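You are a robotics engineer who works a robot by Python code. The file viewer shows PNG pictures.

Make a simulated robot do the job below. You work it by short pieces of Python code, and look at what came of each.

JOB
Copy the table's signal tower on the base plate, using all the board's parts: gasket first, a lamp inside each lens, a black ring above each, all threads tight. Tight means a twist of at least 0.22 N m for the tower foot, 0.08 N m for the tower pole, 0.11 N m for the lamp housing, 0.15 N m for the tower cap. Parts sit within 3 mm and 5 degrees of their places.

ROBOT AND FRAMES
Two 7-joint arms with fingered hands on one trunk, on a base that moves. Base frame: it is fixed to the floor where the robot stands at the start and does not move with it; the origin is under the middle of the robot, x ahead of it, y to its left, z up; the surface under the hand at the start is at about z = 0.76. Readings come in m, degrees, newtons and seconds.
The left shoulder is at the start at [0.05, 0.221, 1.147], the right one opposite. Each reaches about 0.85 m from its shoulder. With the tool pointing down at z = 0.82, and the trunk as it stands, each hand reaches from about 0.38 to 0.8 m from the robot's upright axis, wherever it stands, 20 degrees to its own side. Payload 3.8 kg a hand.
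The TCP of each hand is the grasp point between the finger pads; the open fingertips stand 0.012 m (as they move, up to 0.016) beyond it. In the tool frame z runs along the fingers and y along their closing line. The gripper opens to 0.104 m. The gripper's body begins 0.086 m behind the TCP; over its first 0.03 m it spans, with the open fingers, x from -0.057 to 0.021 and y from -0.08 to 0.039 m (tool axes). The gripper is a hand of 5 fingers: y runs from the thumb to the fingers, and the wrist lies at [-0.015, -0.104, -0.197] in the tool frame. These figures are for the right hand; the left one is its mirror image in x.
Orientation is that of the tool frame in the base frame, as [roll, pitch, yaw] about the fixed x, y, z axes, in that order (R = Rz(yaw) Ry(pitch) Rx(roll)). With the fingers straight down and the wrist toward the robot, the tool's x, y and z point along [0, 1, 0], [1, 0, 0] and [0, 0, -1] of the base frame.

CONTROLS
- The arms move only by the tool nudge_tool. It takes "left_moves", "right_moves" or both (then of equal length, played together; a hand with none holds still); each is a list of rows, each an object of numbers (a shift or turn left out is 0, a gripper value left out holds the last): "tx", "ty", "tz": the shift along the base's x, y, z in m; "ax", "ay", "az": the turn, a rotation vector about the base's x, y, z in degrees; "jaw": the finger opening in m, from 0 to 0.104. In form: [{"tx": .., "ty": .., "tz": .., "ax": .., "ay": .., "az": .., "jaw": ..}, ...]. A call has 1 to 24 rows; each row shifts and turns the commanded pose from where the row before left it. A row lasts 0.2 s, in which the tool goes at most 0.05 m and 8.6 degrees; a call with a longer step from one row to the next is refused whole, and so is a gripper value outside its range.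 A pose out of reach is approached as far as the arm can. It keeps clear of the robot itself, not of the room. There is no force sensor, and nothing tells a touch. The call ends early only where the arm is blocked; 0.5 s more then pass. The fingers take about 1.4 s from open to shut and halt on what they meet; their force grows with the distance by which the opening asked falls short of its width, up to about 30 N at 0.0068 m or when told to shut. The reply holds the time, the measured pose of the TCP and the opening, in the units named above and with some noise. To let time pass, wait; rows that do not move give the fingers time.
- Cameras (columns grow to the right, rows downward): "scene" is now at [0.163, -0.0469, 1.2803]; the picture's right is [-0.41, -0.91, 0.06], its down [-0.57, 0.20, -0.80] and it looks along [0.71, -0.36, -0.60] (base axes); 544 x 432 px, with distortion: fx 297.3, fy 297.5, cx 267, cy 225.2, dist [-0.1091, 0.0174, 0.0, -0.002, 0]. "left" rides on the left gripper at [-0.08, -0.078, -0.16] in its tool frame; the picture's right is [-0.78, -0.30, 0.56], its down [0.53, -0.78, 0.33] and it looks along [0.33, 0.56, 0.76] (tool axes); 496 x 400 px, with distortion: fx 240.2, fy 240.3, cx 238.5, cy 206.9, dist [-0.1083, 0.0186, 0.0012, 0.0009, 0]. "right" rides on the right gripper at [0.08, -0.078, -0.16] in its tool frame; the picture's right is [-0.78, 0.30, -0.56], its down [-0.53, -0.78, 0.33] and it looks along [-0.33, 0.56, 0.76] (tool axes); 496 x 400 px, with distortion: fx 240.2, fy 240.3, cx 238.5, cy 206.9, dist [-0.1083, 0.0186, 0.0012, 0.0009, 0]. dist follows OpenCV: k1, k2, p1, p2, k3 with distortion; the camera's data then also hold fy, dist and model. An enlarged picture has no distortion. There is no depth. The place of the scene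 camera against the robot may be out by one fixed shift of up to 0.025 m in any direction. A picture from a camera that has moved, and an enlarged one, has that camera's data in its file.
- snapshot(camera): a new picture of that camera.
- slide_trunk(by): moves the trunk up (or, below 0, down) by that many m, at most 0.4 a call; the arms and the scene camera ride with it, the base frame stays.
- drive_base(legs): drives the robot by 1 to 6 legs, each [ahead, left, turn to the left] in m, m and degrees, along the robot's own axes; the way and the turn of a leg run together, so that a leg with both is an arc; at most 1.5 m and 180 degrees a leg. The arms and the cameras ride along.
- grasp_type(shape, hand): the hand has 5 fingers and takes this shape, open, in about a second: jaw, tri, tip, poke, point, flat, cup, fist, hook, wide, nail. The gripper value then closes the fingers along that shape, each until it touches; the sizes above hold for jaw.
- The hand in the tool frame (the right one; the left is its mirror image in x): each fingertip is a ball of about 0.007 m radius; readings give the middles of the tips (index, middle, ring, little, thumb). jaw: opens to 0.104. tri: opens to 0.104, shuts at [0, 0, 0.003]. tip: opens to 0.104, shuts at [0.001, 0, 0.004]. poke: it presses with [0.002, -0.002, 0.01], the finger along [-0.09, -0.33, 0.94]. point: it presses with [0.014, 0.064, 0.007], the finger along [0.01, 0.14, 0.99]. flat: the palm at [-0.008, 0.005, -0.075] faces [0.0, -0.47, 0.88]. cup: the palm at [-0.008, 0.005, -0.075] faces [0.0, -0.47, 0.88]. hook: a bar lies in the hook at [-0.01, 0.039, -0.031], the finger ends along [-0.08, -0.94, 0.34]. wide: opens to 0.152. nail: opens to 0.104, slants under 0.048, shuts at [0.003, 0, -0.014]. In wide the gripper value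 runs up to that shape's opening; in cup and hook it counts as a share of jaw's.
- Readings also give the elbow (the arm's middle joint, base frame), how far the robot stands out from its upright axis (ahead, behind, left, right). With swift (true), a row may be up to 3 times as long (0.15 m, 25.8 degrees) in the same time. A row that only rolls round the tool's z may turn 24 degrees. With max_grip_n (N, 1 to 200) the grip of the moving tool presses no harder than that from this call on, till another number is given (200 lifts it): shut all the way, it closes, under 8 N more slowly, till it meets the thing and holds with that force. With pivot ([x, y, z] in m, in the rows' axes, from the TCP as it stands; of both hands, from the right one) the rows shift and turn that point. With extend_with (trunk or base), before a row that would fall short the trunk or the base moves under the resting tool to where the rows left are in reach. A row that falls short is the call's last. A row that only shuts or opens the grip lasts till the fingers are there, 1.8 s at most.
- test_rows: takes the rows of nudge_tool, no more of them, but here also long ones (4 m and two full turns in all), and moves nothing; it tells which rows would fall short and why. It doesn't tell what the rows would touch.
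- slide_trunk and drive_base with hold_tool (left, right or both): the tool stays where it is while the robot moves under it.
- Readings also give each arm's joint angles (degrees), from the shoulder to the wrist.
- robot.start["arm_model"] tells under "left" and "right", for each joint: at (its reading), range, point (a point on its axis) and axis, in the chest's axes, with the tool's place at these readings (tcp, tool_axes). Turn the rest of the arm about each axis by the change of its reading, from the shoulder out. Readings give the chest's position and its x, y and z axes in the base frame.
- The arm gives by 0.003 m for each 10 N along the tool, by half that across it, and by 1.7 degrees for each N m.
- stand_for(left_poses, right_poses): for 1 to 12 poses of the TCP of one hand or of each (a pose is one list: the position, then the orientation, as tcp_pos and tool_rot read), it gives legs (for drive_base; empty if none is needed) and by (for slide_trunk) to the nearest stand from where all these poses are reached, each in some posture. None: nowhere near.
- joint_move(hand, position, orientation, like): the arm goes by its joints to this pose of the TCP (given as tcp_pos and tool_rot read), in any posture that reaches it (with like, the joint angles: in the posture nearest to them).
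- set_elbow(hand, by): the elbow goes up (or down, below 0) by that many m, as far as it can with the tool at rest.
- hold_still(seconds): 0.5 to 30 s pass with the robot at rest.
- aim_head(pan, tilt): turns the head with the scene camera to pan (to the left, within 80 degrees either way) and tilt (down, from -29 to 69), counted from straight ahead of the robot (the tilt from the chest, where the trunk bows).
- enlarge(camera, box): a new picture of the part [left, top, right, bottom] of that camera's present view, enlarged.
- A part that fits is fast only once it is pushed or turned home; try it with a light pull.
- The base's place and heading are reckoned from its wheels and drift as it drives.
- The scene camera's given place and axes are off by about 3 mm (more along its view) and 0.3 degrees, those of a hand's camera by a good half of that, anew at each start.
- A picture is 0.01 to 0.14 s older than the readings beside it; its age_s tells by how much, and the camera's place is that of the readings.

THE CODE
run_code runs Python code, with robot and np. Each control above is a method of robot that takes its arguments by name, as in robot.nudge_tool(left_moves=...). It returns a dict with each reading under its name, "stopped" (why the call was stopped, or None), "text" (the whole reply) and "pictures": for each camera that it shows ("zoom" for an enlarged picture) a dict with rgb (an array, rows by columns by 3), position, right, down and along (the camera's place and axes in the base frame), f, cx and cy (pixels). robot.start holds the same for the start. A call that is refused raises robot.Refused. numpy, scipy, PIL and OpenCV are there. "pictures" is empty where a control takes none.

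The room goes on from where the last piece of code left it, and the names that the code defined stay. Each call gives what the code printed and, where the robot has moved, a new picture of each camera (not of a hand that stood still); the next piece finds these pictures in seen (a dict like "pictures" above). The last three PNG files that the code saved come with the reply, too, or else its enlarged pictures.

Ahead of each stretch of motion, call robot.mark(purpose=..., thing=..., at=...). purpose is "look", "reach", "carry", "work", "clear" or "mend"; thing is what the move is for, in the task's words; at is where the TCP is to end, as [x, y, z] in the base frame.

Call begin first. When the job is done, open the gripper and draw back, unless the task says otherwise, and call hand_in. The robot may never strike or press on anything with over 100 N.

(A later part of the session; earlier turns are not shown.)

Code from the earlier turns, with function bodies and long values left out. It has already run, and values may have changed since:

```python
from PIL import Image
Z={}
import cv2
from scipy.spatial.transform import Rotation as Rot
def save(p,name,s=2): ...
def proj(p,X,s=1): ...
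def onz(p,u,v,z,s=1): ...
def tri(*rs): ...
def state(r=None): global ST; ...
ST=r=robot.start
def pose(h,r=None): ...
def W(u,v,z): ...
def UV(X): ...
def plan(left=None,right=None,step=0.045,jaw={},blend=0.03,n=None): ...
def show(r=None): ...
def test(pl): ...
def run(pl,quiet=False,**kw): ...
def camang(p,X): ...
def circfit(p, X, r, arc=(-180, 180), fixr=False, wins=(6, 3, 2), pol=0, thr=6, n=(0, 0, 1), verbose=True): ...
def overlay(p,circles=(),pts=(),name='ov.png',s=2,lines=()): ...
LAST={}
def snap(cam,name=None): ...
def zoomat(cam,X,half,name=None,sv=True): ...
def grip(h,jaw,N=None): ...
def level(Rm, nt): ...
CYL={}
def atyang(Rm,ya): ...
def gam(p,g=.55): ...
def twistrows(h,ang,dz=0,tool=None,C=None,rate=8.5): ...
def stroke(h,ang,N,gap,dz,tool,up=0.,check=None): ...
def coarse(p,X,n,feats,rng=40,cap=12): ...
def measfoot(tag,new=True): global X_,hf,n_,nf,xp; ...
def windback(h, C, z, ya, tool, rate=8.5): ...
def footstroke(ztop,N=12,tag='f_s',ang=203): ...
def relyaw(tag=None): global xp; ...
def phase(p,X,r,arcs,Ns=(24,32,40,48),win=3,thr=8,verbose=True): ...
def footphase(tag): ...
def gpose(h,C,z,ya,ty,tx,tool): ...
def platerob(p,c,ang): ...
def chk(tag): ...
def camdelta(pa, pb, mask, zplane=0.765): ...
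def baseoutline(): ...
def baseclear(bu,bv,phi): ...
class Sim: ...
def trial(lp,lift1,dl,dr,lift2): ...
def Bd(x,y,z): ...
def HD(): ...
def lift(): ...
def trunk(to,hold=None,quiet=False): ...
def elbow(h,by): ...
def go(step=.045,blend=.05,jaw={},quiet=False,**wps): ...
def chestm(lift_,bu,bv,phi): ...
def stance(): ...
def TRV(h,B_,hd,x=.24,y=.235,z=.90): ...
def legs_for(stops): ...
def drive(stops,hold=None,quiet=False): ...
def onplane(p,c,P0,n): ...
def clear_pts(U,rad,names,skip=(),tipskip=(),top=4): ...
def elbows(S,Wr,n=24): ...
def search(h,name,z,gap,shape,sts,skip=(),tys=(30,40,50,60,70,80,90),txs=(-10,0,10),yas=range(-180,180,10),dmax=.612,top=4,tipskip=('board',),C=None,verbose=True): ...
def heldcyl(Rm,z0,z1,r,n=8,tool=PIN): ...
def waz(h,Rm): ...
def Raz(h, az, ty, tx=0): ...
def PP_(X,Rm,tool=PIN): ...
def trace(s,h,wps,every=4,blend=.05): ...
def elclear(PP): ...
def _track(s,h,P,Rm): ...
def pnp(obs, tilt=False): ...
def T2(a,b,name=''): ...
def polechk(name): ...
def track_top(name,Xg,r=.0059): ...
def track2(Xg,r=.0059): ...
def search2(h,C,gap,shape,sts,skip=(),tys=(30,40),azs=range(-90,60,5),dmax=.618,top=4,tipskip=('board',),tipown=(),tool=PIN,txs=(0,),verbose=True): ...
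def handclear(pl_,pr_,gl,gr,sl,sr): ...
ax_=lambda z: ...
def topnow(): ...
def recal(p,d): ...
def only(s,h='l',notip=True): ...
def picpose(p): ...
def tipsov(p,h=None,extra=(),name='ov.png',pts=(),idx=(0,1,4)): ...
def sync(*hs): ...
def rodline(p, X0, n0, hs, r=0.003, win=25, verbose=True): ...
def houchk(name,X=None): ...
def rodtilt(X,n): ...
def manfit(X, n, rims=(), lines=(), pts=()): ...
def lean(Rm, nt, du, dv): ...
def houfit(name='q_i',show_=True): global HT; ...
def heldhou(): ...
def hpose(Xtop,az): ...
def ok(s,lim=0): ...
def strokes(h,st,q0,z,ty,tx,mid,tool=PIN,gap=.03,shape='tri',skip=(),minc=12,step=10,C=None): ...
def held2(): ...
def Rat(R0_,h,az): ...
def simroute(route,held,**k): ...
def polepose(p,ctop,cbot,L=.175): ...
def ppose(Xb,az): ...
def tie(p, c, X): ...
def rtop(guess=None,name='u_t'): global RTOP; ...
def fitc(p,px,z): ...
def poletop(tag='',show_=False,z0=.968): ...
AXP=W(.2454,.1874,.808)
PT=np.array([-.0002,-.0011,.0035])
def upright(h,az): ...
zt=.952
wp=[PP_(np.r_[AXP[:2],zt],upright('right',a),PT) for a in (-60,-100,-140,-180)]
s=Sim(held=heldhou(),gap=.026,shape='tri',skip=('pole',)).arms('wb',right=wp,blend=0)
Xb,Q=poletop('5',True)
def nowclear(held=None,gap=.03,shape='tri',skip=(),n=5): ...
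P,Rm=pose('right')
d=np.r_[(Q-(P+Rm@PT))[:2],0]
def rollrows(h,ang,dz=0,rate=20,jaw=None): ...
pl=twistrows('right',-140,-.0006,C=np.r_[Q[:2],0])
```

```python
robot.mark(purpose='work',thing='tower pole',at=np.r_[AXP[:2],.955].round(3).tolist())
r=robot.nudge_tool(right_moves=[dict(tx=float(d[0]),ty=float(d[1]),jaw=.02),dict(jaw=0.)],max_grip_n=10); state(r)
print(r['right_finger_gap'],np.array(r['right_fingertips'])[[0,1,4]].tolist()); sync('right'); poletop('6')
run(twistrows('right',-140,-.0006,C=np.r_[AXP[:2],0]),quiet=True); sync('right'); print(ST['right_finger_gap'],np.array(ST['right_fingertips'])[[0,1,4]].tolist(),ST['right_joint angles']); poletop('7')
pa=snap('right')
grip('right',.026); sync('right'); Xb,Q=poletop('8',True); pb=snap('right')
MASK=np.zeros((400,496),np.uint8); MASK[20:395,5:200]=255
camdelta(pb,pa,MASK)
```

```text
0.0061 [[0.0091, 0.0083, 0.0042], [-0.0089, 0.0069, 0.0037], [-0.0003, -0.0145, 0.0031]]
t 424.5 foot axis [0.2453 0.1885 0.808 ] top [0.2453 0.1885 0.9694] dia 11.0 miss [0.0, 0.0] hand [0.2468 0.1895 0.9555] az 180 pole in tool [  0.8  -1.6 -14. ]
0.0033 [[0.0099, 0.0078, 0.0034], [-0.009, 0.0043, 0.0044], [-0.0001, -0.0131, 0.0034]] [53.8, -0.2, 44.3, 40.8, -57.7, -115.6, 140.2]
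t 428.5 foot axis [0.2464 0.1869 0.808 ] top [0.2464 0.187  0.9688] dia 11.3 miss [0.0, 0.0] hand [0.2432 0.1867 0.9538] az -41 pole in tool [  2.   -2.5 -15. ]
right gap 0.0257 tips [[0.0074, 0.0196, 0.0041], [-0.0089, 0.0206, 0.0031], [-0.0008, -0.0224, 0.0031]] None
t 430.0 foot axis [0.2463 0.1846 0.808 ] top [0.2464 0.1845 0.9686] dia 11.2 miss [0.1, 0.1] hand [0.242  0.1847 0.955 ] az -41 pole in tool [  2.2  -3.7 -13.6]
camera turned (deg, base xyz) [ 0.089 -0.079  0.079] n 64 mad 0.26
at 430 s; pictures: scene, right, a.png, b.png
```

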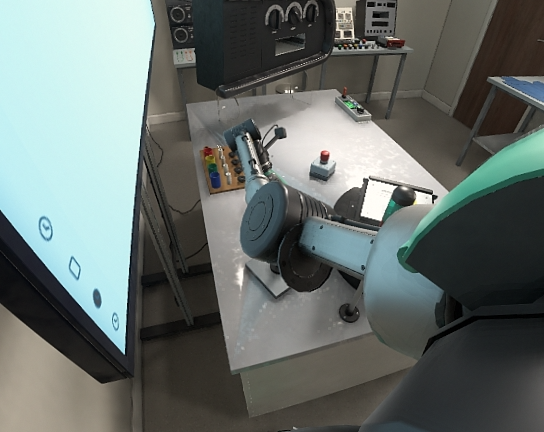

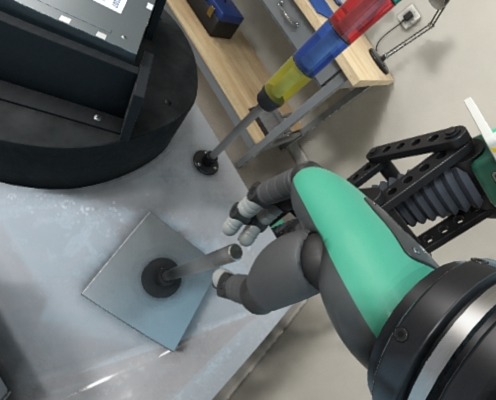

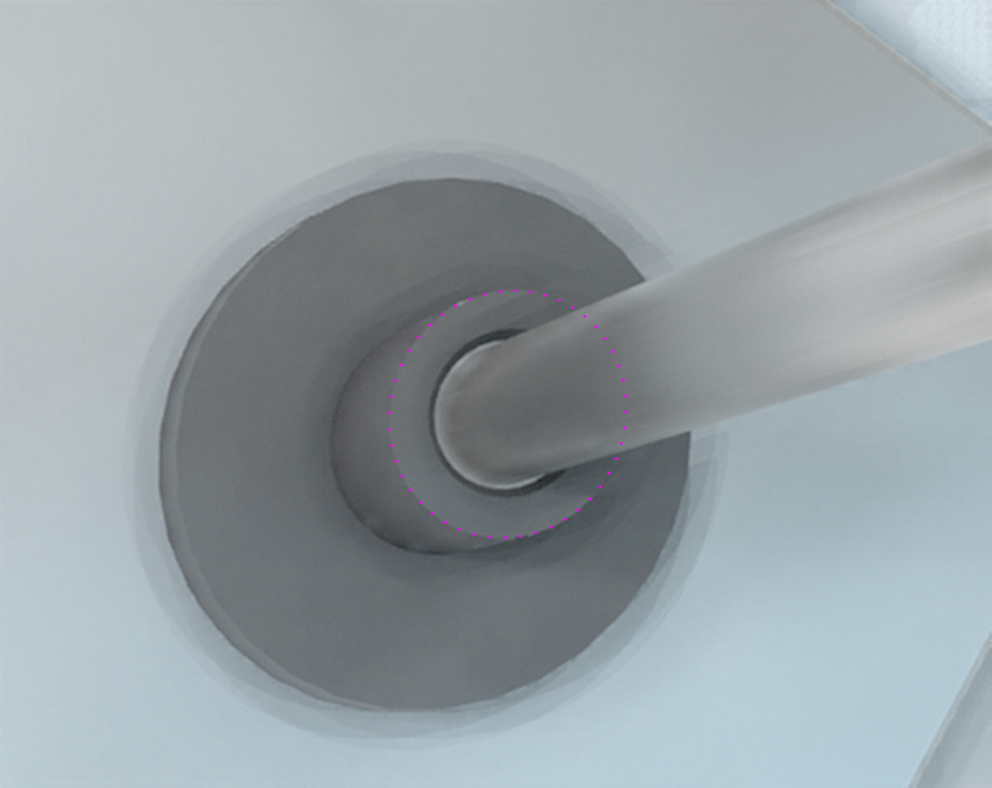

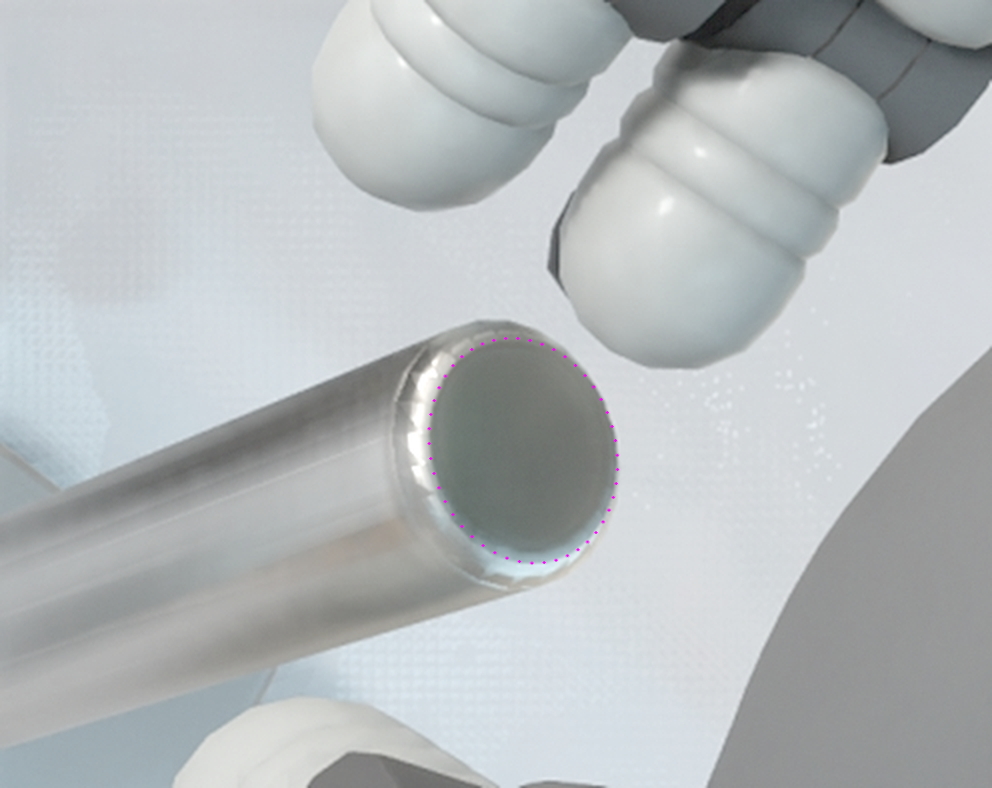

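```python
def poleh(tag,verbose=True):
    pa=dict(Z['v_b'+tag]); pb=dict(Z['v_t'+tag]); n=np.array([0,0,1.]); pa=gam(pa,.55); pb=gam(pb,.55)
    Xb=coarse(pa,np.r_[AXP[:2],.808],n,[(0,.0119,(-120,120)),(-.0225,.027,[(-150,-60),(60,150)]),(0,.0075,(-100,100))],30,cap=9); Xb=onz(pa,*proj(pa,Xb)[0],.808)
    for it in range(2):
        Xb,r1=circfit(pa,Xb,.0119,arc=(-120,120),wins=(4,2),thr=2,fixr=True,verbose=False)
        Xf_,rf=circfit(pa,np.r_[Xb[:2],.7855],.027,arc=[(-150,-72),(72,150)],wins=(6,3,2,2),thr=4,verbose=False)
        if it==0:
            dz=(pa['position'][2]-.7855)*(.0269/rf-1); r0=rf
            for p in (pa,pb): p['position']=p['position']+[0,0,dz]
    Xt=coarse(pb,np.r_[Xb[:2],.967],n,[(0,.0056,(-180,180))],60); Xt,r2=circfit(pb,Xt,.0056,wins=(8,4,3),thr=3,verbose=False)
    o=pb['position']; d=(Xt-o)/np.linalg.norm(Xt-o); Q,e=tri((o,d),(Xb,n)); Q2,e2_=tri((o,d),(Xf_,n))
    print(tag,'flange %.2f dz %.2f'%(r0*2e3,dz*1e3),'top above boss %.2f'%((Q[2]-.808)*1e3),'by flange axis %.2f'%((Q2[2]-.808)*1e3),e,'dia at Q %.2f'%(r2*2e3*np.linalg.norm(Q-o)/np.linalg.norm(Xt-o)))
for t in '3478': poleh(t)
for t in '56': poleh(t)
```

```text
3 flange 53.83 dz -0.21 top above boss 160.84 by flange axis 160.15 [0.0, 0.0] dia at Q 11.21
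4 flange 53.86 dz -0.39 top above boss 160.59 by flange axis 159.91 [0.0, 0.0] dia at Q 11.24
7 flange 53.78 dz 0.11 top above boss 160.87 by flange axis 160.18 [0.0, 0.0] dia at Q 11.22
8 flange 53.92 dz -0.74 top above boss 160.19 by flange axis 159.49 [0.1, 0.1] dia at Q 11.19
5 flange 53.95 dz -0.92 top above boss 161.09 by flange axis 160.37 [0.0, 0.0] dia at Q 10.91
6 flange 54.02 dz -1.36 top above boss 160.49 by flange axis 159.75 [0.2, 0.2] dia at Q 11.25
at 430 s; pictures: none, as the robot has not moved
```

```python
from scipy.ndimage import map_coordinates
def unwrap(tag,z0=.935,z1=.963):
    pb=gam(Z['v_t'+tag],.55); n=np.array([0,0,1.])
    Xt=coarse(pb,np.r_[AXP[:2],.9688],n,[(0,.0056,(-180,180))],60); Xt,r2=circfit(pb,Xt,.0056,wins=(8,4,3),thr=3,verbose=False)
    a0=camang(pb,Xt); A=np.radians(np.arange(-80,80,.5)); zs=np.linspace(-.004,-.04,120)
    X=np.array([[Xt+[.0068*np.cos(a0+a),.0068*np.sin(a0+a),z] for a in A] for z in zs]); q=proj(pb,X.reshape(-1,3))
    g=cv2.cvtColor(pb['rgb'],cv2.COLOR_RGB2GRAY).astype(float); I=map_coordinates(g,q[:,::-1].T,order=1).reshape(len(zs),len(A))
    H=I-cv2.GaussianBlur(I,(0,0),7); print(tag,'cam angle %.1f'%np.degrees(a0)); return np.clip(128+H*12,0,255).astype(np.uint8)
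ims=[unwrap(t) for t in '3458']
Image.fromarray(cv2.resize(np.vstack(ims),None,fx=2.5,fy=1.8)).save('a.png')
```

```text
3 cam angle -53.6
4 cam angle -53.6
5 cam angle 90.1
8 cam angle -48.6
at 430 s; pictures: a.png
```

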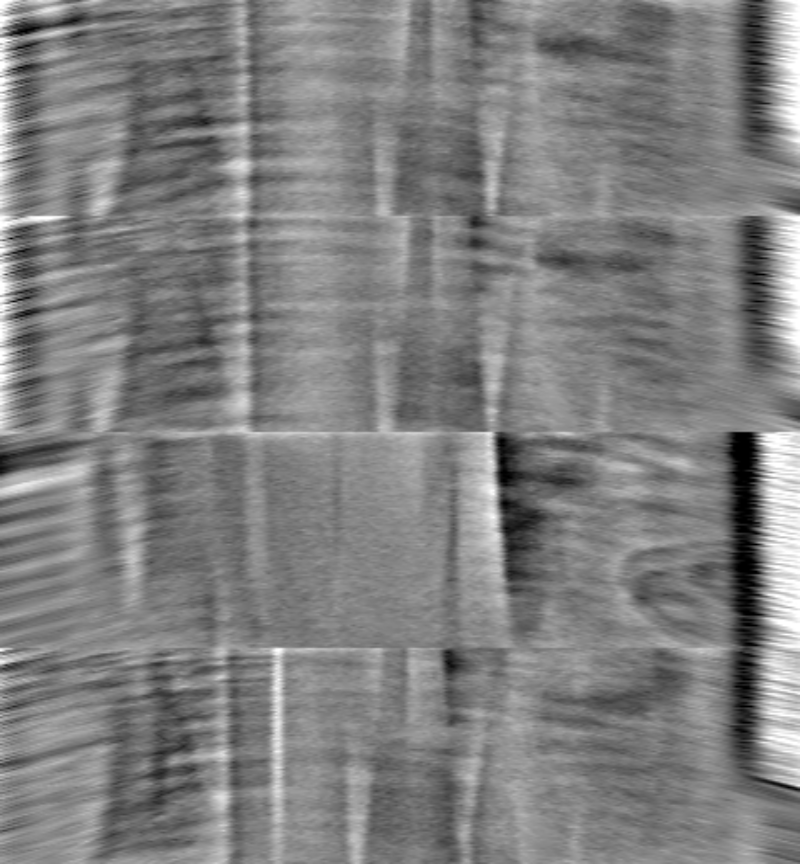

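```python
def arcrows(h,P0,ang,dz=0,C=None,rate=8.5,extra=np.zeros(3)):
    C=np.r_[C[:2],0]; n=int(np.ceil(abs(ang)/rate-1e-6)); w=np.r_[.5,np.ones(n-1),.5]; fr=np.r_[0,np.cumsum(w)]/w.sum(); rows=[]; Q=np.array(P0,float)
    for k in range(1,len(fr)):
        Qn=C+Rot.from_euler('z',ang*fr[k],degrees=True).apply(P0-C)+([0,0,dz]+extra)*fr[k]; d=Qn-Q; Q=Qn
        rows.append(dict(tx=round(float(d[0]),6),ty=round(float(d[1]),6),tz=round(float(d[2]),6),az=round(float(ang*(fr[k]-fr[k-1])),4)))
    return {h+'_moves':rows}
def Pon(az): return PP_(np.r_[AXP[:2],.95],upright('right',az),PT)[0]
robot.mark(purpose='work',thing='tower pole',at=np.r_[AXP[:2],.954].round(3).tolist())
run(arcrows('right',Pon(-40),140,0,AXP),quiet=True); sync('right'); print(ST['right_joint angles']); nowclear(heldhou(),n=2); poletop('9'); poleh('9')
```

```text
[-1.1, 26.1, 6.9, 104.5, 7.5, -73.0, 32.5]
[(33.7, 'model', 'r', 'fore'), (58.5, 'cab', '', 'base')]
t 434.0 foot axis [0.245  0.1879 0.808 ] top [0.2448 0.1881 0.9678] dia 11.0 miss [0.2, 0.2] hand [0.2439 0.1859 0.9543] az 179 pole in tool [ -2.    1.2 -13.5]
9 flange 53.75 dz 0.30 top above boss 160.04 by flange axis 159.24 [0.1, 0.1] dia at Q 10.79
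at 434 s; pictures: scene, right, 1070_zoom.png, 1072_zoom.png
```

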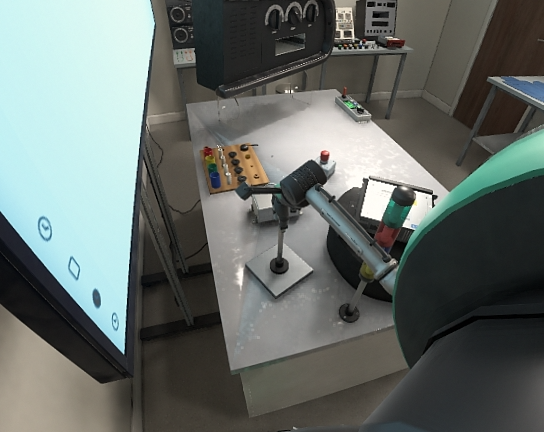

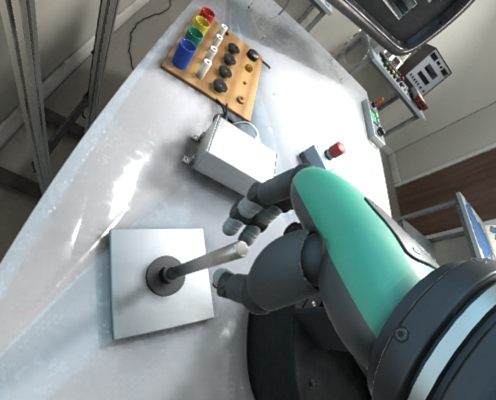

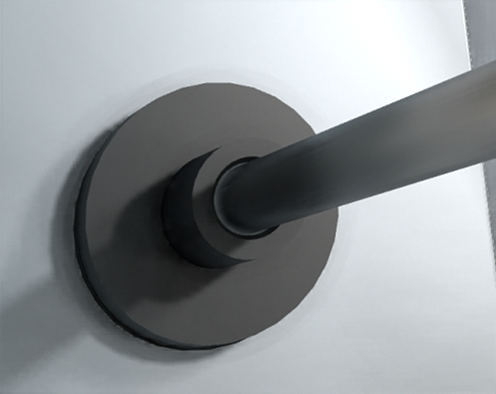

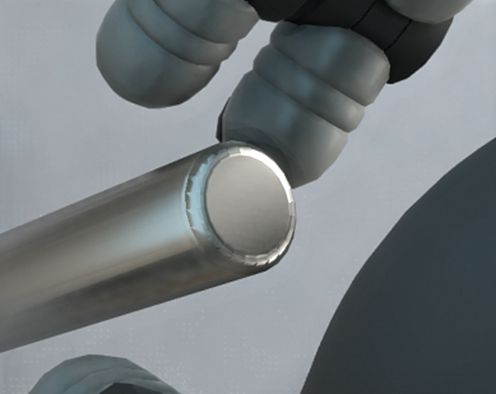

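```python
PH=[]; PTC=np.array([.0003,-.0014,0])
def centre_d(Q):
    P,Rm=picpose(LAST['right']); return np.r_[(Q-(P+Rm@PTC))[:2],0]
def polestroke(k,ang=132,N=10,back=True):
    Xb,Q=poletop('c'); d=centre_d(Q)
    r=robot.nudge_tool(right_moves=[dict(tx=float(d[0]),ty=float(d[1]),jaw=.02),dict(jaw=0.)],max_grip_n=N); state(r); g0=r['right_finger_gap']
    sync('right'); az0=waz('right',pose('right')[1])
    run(arcrows('right',Pon(az0),-ang,-.0006,AXP),quiet=True); sync('right'); pa=snap('right'); print('gap',g0,ST['right_finger_gap'],np.array(ST['right_fingertips'])[[0,1,4]].tolist(),ST['right_joint angles'][5],ST['stopped'])
    state(robot.nudge_tool(right_moves=[dict(jaw=.026)])); sync('right'); Xb,Q=poletop('e%d'%k); pb=snap('right'); poleh('e%d'%k); camdelta(pb,pa,MASK)
    if back: poleback(k,ang)
def poleback(k,ang=132):
    az=waz('right',pose('right')[1]); run(arcrows('right',Pon(az),ang,0,AXP),quiet=True); sync('right'); nowclear(heldhou(),n=1); poletop('s%d'%k); poleh('s%d'%k)
polestroke(3); polestroke(4,back=False)
```

```text
t 434.0 foot axis [0.2449 0.1879 0.808 ] top [0.245  0.1879 0.9679] dia 10.8 miss [0.1, 0.1] hand [0.2439 0.1859 0.9543] az 179 pole in tool [ -1.7   1.4 -13.6]
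gap 0.0068 0.0049 [[0.0091, 0.0068, 0.0035], [-0.0087, 0.0068, 0.003], [-0.0003, -0.0134, 0.0034]] -115.2 None
t 441.4 foot axis [0.2465 0.1861 0.808 ] top [0.2465 0.1862 0.9679] dia 11.2 miss [0.1, 0.1] hand [0.2448 0.1889 0.9551] az -48 pole in tool [ -1.   -3.  -12.8]
e3 flange 53.87 dz -0.41 top above boss 159.67 by flange axis 158.89 [0.1, 0.1] dia at Q 11.23
camera turned (deg, base xyz) [ 0.222 -0.395 -0.151] n 72 mad 0.34
[(33.6, 'model', 'r', 'fore')]
t 445.3 foot axis [0.2451 0.1889 0.808 ] top [0.245  0.189  0.9679] dia 11.0 miss [0.1, 0.1] hand [0.2461 0.1887 0.9544] az 180 pole in tool [ -0.5  -0.9 -13.5]
s3 flange 53.88 dz -0.51 top above boss 159.65 by flange axis 158.87 [0.1, 0.1] dia at Q 10.95
t 445.3 foot axis [0.2451 0.1889 0.808 ] top [0.245 0.189 0.968] dia 11.0 miss [0.1, 0.1] hand [0.2461 0.1887 0.9544] az 180 pole in tool [ -0.5  -0.9 -13.5]
gap 0.0037 0.0016 [[0.0093, 0.0062, 0.0035], [-0.0093, 0.0061, 0.0052], [-0.0007, -0.0129, 0.0025]] -115.7 None
t 452.7 foot axis [0.2468 0.1865 0.808 ] top [0.2468 0.1865 0.9676] dia 11.2 miss [0.0, 0.0] hand [0.2452 0.1893 0.9556] az -49 pole in tool [ -1.1  -3.  -12. ]
e4 flange 53.96 dz -0.96 top above boss 159.04 by flange axis 158.27 [0.0, 0.0] dia at Q 11.24
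camera turned (deg, base xyz) [ 0.029 -0.444  0.07 ] n 75 mad 0.19
at 453 s; pictures: scene, right, 1103_zoom.png, 1113_zoom.png, 1115_zoom.png
```

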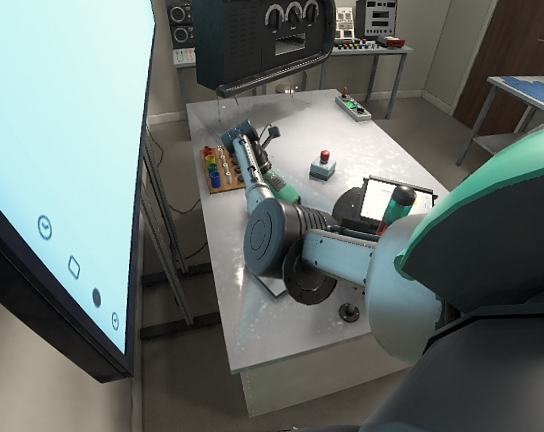

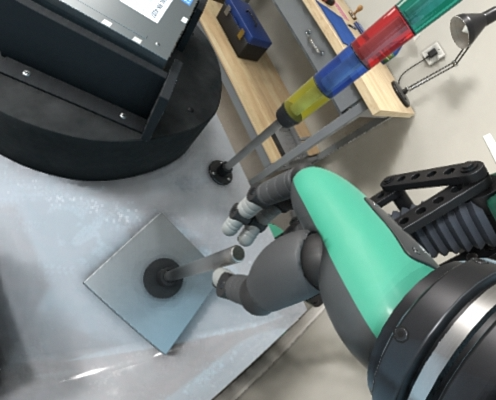

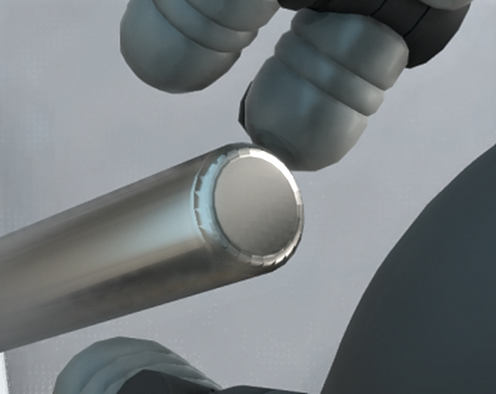

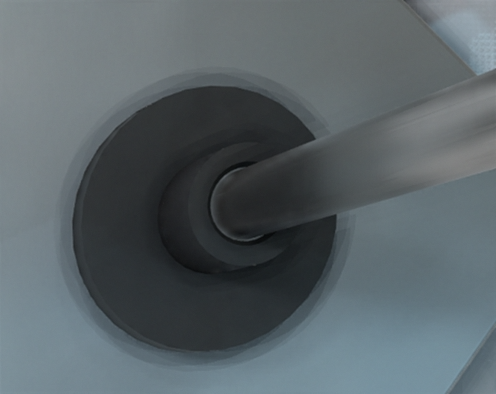

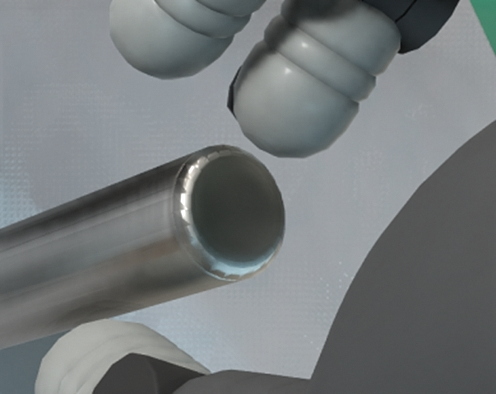

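```python
robot.mark(purpose='work',thing='tower pole',at=np.r_[AXP[:2],.953].round(3).tolist())
poleback(4); polestroke(5); polestroke(6,back=False)
```

```text
[(33.3, 'model', 'r', 'fore')]
t 456.6 foot axis [0.245  0.1874 0.808 ] top [0.245  0.1874 0.9672] dia 10.9 miss [0.0, 0.0] hand [0.2467 0.1885 0.9542] az 179 pole in tool [  0.8  -1.8 -13. ]
s4 flange 53.71 dz 0.58 top above boss 159.35 by flange axis 158.67 [0.2, 0.2] dia at Q 10.73
t 456.6 foot axis [0.2451 0.1874 0.808 ] top [0.245  0.1875 0.9672] dia 10.9 miss [0.0, 0.0] hand [0.2467 0.1885 0.9542] az 179 pole in tool [  0.8  -1.8 -13. ]
gap 0.0049 0.0038 [[0.0085, 0.0084, 0.0042], [-0.0089, 0.0067, 0.002], [0.0, -0.0116, 0.0029]] -115.5 None
t 463.6 foot axis [0.246  0.1861 0.808 ] top [0.246  0.186  0.9669] dia 11.2 miss [0.1, 0.1] hand [0.2445 0.189  0.9548] az -49 pole in tool [ -1.2  -3.1 -12.2]
e5 flange 53.86 dz -0.39 top above boss 158.71 by flange axis 158.01 [0.1, 0.1] dia at Q 11.21
camera turned (deg, base xyz) [ 0.171 -0.437 -0.126] n 72 mad 0.29
[(34.8, 'model', 'r', 'fore')]
t 467.5 foot axis [0.2447 0.1873 0.808 ] top [0.2449 0.1872 0.9666] dia 10.7 miss [0.2, 0.2] hand [0.2463 0.1872 0.9545] az 180 pole in tool [ -0.2  -1.3 -12.1]
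s5 flange 53.76 dz 0.26 top above boss 158.96 by flange axis 158.19 [0.0, 0.0] dia at Q 11.01
t 467.5 foot axis [0.2447 0.1873 0.808 ] top [0.2448 0.1873 0.9668] dia 10.9 miss [0.1, 0.1] hand [0.2463 0.1872 0.9545] az 180 pole in tool [ -0.3  -1.5 -12.4]
gap 0.0033 0.0017 [[0.0089, 0.0069, 0.0039], [-0.0082, 0.0075, 0.004], [-0.0005, -0.012, 0.0032]] -115.3 None
t 475.2 foot axis [0.2455 0.1858 0.808 ] top [0.2455 0.1857 0.9659] dia 11.2 miss [0.0, 0.0] hand [0.243  0.1889 0.9542] az -49 pole in tool [ -0.8  -3.9 -11.7]
e6 flange 53.83 dz -0.21 top above boss 157.77 by flange axis 156.88 [0.0, 0.0] dia at Q 11.30
camera turned (deg, base xyz) [-0.115 -0.02  -0.209] n 72 mad 0.31
at 475 s; pictures: scene, 1154_zoom.png, 1164_zoom.png, 1166_zoom.png
```

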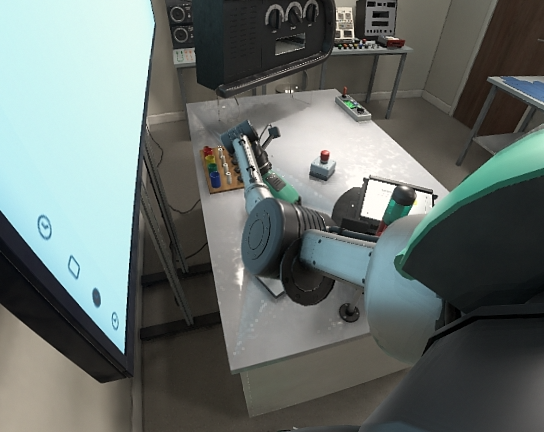

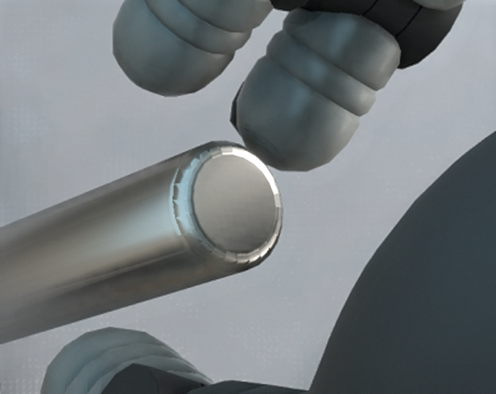

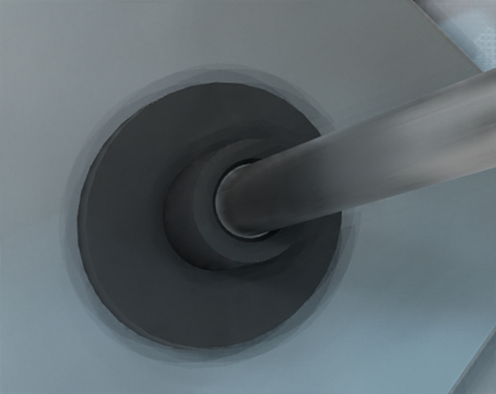

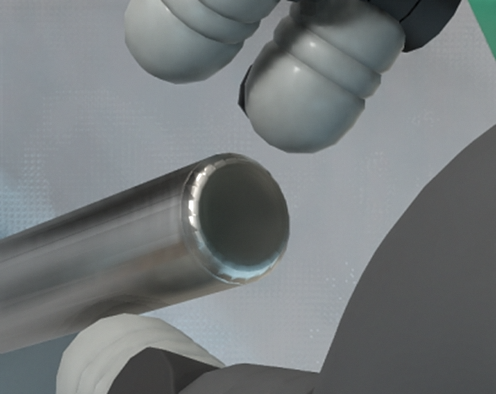

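```python
def poleback(k,ang=132,dz=-.0005):
    az=waz('right',pose('right')[1]); run(arcrows('right',Pon(az),ang,dz,AXP),quiet=True); sync('right'); nowclear(heldhou(),n=1); poletop('s%d'%k,z0=.965); poleh('s%d'%k)
poleback(6); polestroke(7,126,back=False); poleback(7,126); polestroke(8,126,back=False)
```

```text
[(32.3, 'model', 'r', 'fore')]
t 479.1 foot axis [0.2456 0.189  0.808 ] top [0.2455 0.189  0.9672] dia 11.1 miss [0.1, 0.1] hand [0.2461 0.1888 0.9562] az 179 pole in tool [ -0.2  -0.4 -11. ]
s6 flange 54.02 dz -1.35 top above boss 158.39 by flange axis 157.66 [0.0, 0.0] dia at Q 10.92
t 479.1 foot axis [0.2456 0.189  0.808 ] top [0.2456 0.189  0.9671] dia 10.9 miss [0.0, 0.0] hand [0.2461 0.1888 0.9562] az 179 pole in tool [ -0.2  -0.4 -10.9]
gap 0.0046 0.0035 [[0.0099, 0.0057, 0.004], [-0.008, 0.0052, 0.0038], [-0.0015, -0.0124, 0.0025]] -115.3 None
t 486.0 foot axis [0.2464 0.1872 0.808 ] top [0.2464 0.1869 0.9653] dia 11.1 miss [0.3, 0.3] hand [0.2462 0.1902 0.9542] az -54 pole in tool [ -2.1  -2.5 -11.1]
e7 flange 53.68 dz 0.72 top above boss 157.28 by flange axis 156.51 [0.0, 0.0] dia at Q 11.92
camera turned (deg, base xyz) [ 0.022 -0.147 -0.186] n 64 mad 0.28
[(32.8, 'model', 'r', 'fore')]
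t 489.6 foot axis [0.2443 0.1893 0.808 ] top [0.2444 0.1893 0.9663] dia 11.1 miss [0.0, 0.0] hand [0.2465 0.1893 0.9554] az 180 pole in tool [ -0.4  -2.  -10.9]
s7 flange 54.05 dz -1.56 top above boss 157.43 by flange axis 156.61 [0.0, 0.0] dia at Q 10.95
t 489.6 foot axis [0.2443 0.1893 0.808 ] top [0.2446 0.1892 0.9661] dia 10.7 miss [0.3, 0.3] hand [0.2465 0.1893 0.9554] az 180 pole in tool [ -0.2  -1.8 -10.7]
gap 0.0051 0.003 [[0.0089, 0.0057, 0.0035], [-0.0088, 0.0033, 0.0037], [-0.0018, -0.0131, 0.0026]] -115.2 None
t 497.7 foot axis [0.246  0.1852 0.808 ] top [0.246  0.1854 0.9649] dia 11.8 miss [0.2, 0.2] hand [0.2451 0.1895 0.9547] az -55 pole in tool [ -2.1  -3.6 -10.2]
e8 flange 53.87 dz -0.41 top above boss 156.96 by flange axis 156.23 [0.1, 0.1] dia at Q 11.64
camera turned (deg, base xyz) [-0.262 -0.747 -0.255] n 43 mad 0.28
at 498 s; pictures: scene, right, 1205_zoom.png, 1215_zoom.png, 1217_zoom.png
```

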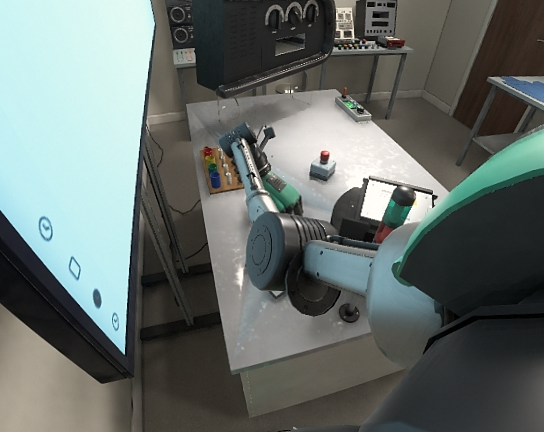

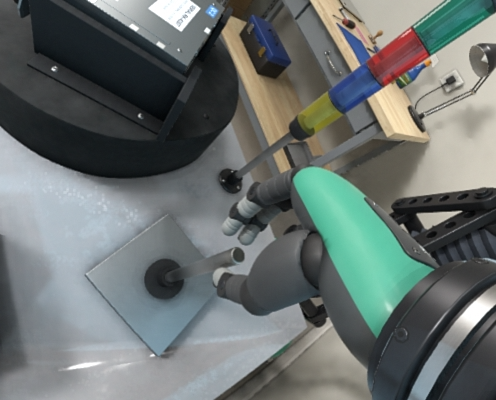

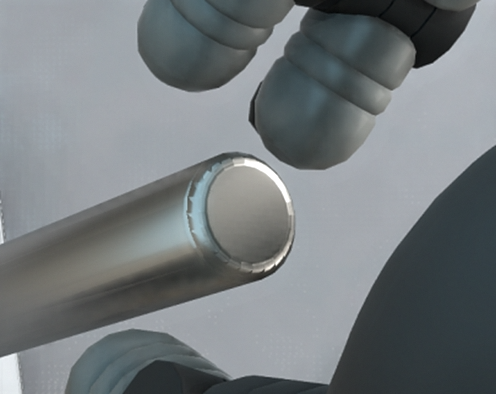

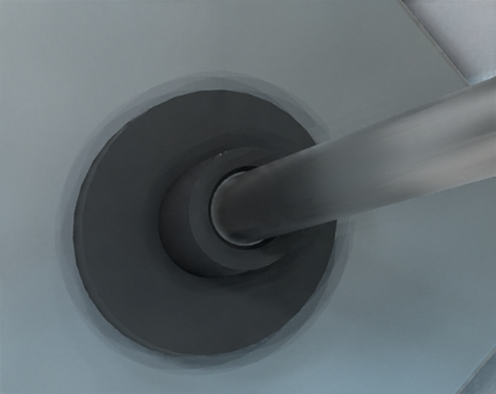

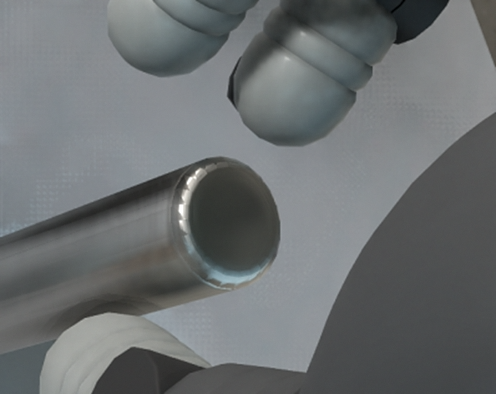

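```python
poleback(8,126,-.002); polestroke(9,110,N=13,back=False)
```

```text
[(32.5, 'model', 'r', 'fore')]
t 501.3 foot axis [0.2447 0.1889 0.808 ] top [0.2448 0.1888 0.9653] dia 10.7 miss [0.2, 0.2] hand [0.2459 0.1905 0.9534] az 180 pole in tool [  1.5  -1.3 -11.9]
s8 flange 53.80 dz 0.01 top above boss 157.35 by flange axis 156.62 [0.2, 0.2] dia at Q 10.71
t 501.3 foot axis [0.2447 0.1889 0.808 ] top [0.2446 0.189  0.9653] dia 10.8 miss [0.1, 0.1] hand [0.2459 0.1905 0.9534] az 180 pole in tool [  1.3  -1.5 -11.9]
gap 0.0068 0.0028 [[0.0072, 0.0054, 0.0036], [-0.0093, 0.0068, 0.0039], [-0.0019, -0.0124, 0.0027]] -115.5 None
t 507.9 foot axis [0.2457 0.1853 0.808 ] top [0.2457 0.1853 0.9653] dia 11.1 miss [0.0, 0.0] hand [0.2448 0.1878 0.9534] az -71 pole in tool [ -0.3  -2.6 -11.9]
e9 flange 53.95 dz -0.89 top above boss 156.77 by flange axis 156.05 [0.0, 0.0] dia at Q 11.18
camera turned (deg, base xyz) [-0.074 -0.08   0.105] n 80 mad 0.13
at 508 s; pictures: scene, right, 1231_zoom.png, 1241_zoom.png, 1243_zoom.png
```

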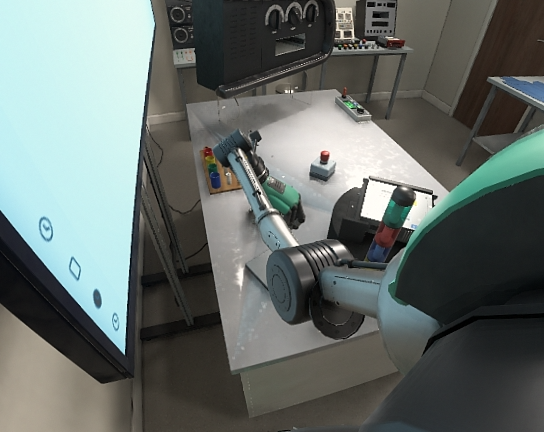

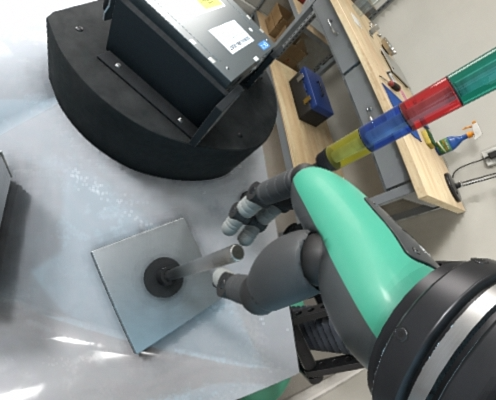

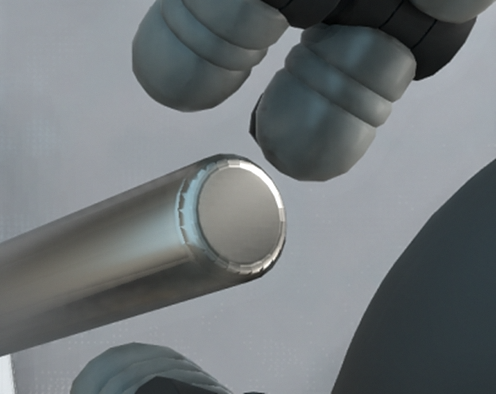

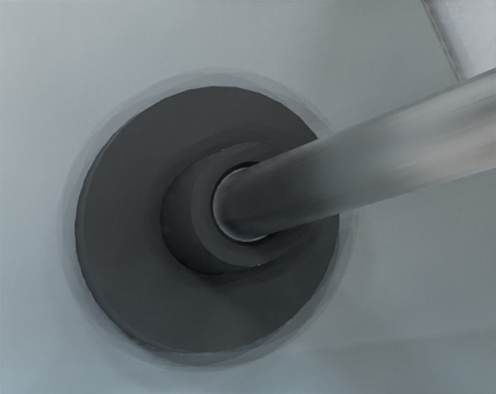

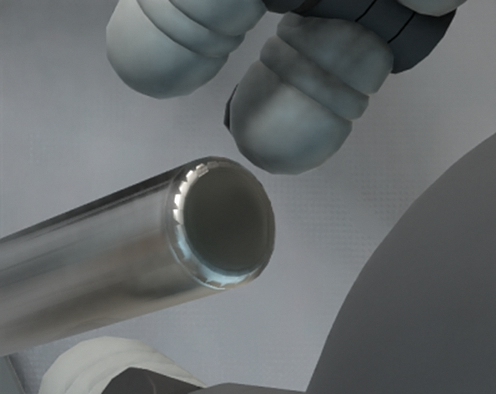

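```python
Xb,Q=poletop('c',z0=.965); d=centre_d(Q)
r=robot.nudge_tool(right_moves=[dict(tx=float(d[0]),ty=float(d[1]),jaw=.02),dict(jaw=0.)],max_grip_n=22); state(r); print(r['right_finger_gap'],np.array(r['right_fingertips'])[[0,1,4]].tolist())
sync('right'); az0=waz('right',pose('right')[1]); p0=snap('right'); pz0=gam(zoomat('right',np.r_[AXP[:2],.96],.025,'v_g0',sv=False)); save(pz0,'a.png')
run(arcrows('right',Pon(az0),-25,0,AXP),quiet=True); sync('right'); pa=snap('right'); print('gap',ST['right_finger_gap'],np.array(ST['right_fingertips'])[[0,1,4]].tolist(),ST['right_joint angles'],ST['stopped'],az0,waz('right',pose('right')[1]))
pz1=gam(zoomat('right',np.r_[AXP[:2],.96],.025,'v_g1',sv=False)); save(pz1,'b.png')
```

```text
t 507.9 foot axis [0.2457 0.1853 0.808 ] top [0.2458 0.1856 0.9651] dia 11.8 miss [0.3, 0.3] hand [0.2448 0.1878 0.9534] az -71 pole in tool [ -0.1  -2.4 -11.7]
0.0054 [[0.0029, 0.0078, 0.0042], [-0.0091, 0.0054, 0.0032], [0.0006, -0.0143, 0.002]]
gap 0.0 [[0.0116, 0.0019, 0.004], [-0.01, -0.0038, 0.001], [-0.0009, -0.0087, 0.0015]] [51.3, 0.0, 38.7, 43.2, -54.2, -115.6, 135.9] None -70.52994448828477 -46.39060498417853
at 511 s; pictures: scene, right, a.png, b.png
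```

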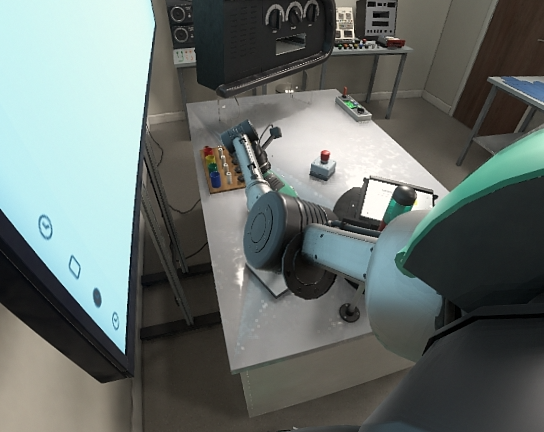

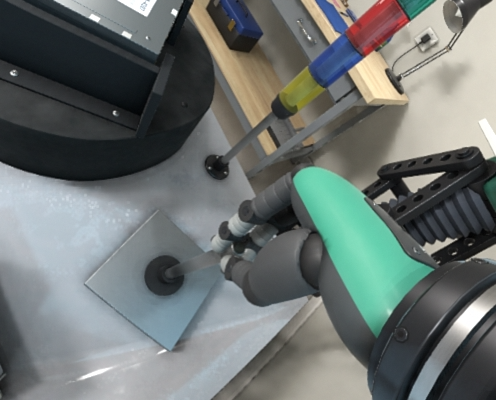

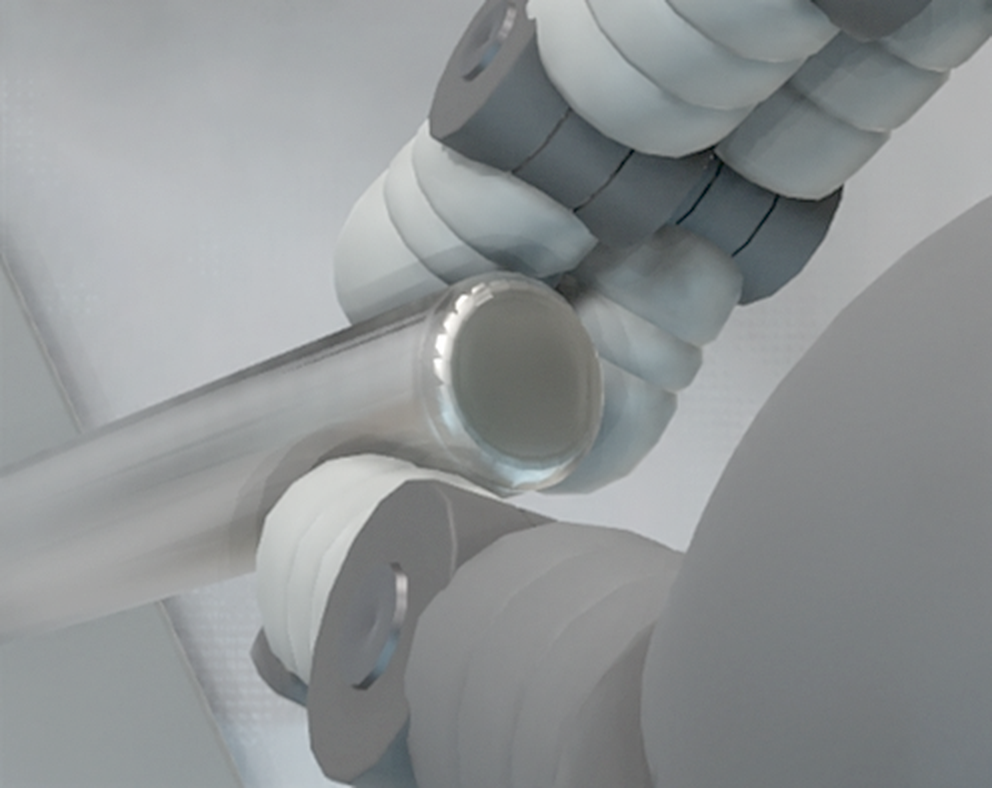

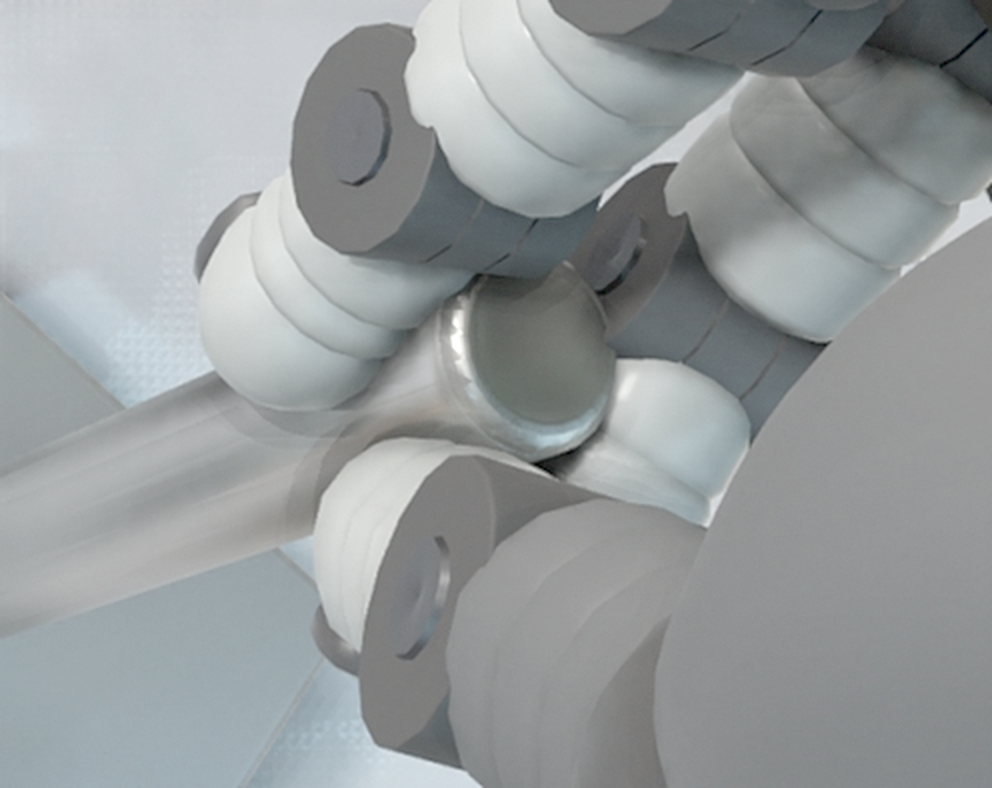

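```python
state(robot.nudge_tool(right_moves=[dict(jaw=.032)])); sync('right'); Xb,Q=poletop('e10',True,z0=.965); pb=snap('right'); poleh('e10'); camdelta(pb,pa,MASK); show(); print(ST['right_fingertips'])
```

```text
t 512.6 foot axis [0.2388 0.1862 0.808 ] top [0.2387 0.1871 0.9761] dia 11.8 miss [0.9, 0.9] hand [0.2453 0.1799 0.9567] az -45 pole in tool [  1.8   9.7 -19.3]
few edges 3
e10 flange 54.08 dz -1.71 top above boss 168.38 by flange axis 167.14 [0.3, 0.3] dia at Q 10.99
camera turned (deg, base xyz) [-0.621 -0.371  0.894] n 90 mad 2.05
left uvz [-0.1673 -0.3036  0.9313] rot [-175.6, 43.1, 139.7] gap 0.0292 q [-53.1, 17.5, -10.0, 134.0, -40.5, -40.2, 117.2] elbow [-0.6388 -0.1997  1.1639]
right uvz [0.2453 0.1799 0.9567] rot [179.85456817314557, 0.07834064186096809, -87.84689009362268] gap 0.037 q [51.9, -0.1, 38.8, 43.1, -54.1, -116.4, 136.0] elbow [-0.0076  0.1133  1.1923]
t 512.6 base uv [-0.3382 -0.001 ] hd -11.3 chest [0.2183, 0.3809, 1.3552] pitch 0.2 trunk [-0.425, 0.031] out [0.618, 0.364, 0.369, 0.434] stopped None
[[0.0096, 0.0271, 0.0043], [-0.0117, 0.0248, 0.0034], [-0.0253, -0.0079, -0.0553], [-0.0359, -0.0082, -0.0616], [-0.0003, -0.0242, 0.0031]]
at 513 s; pictures: scene, right, a.png, b.png
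```

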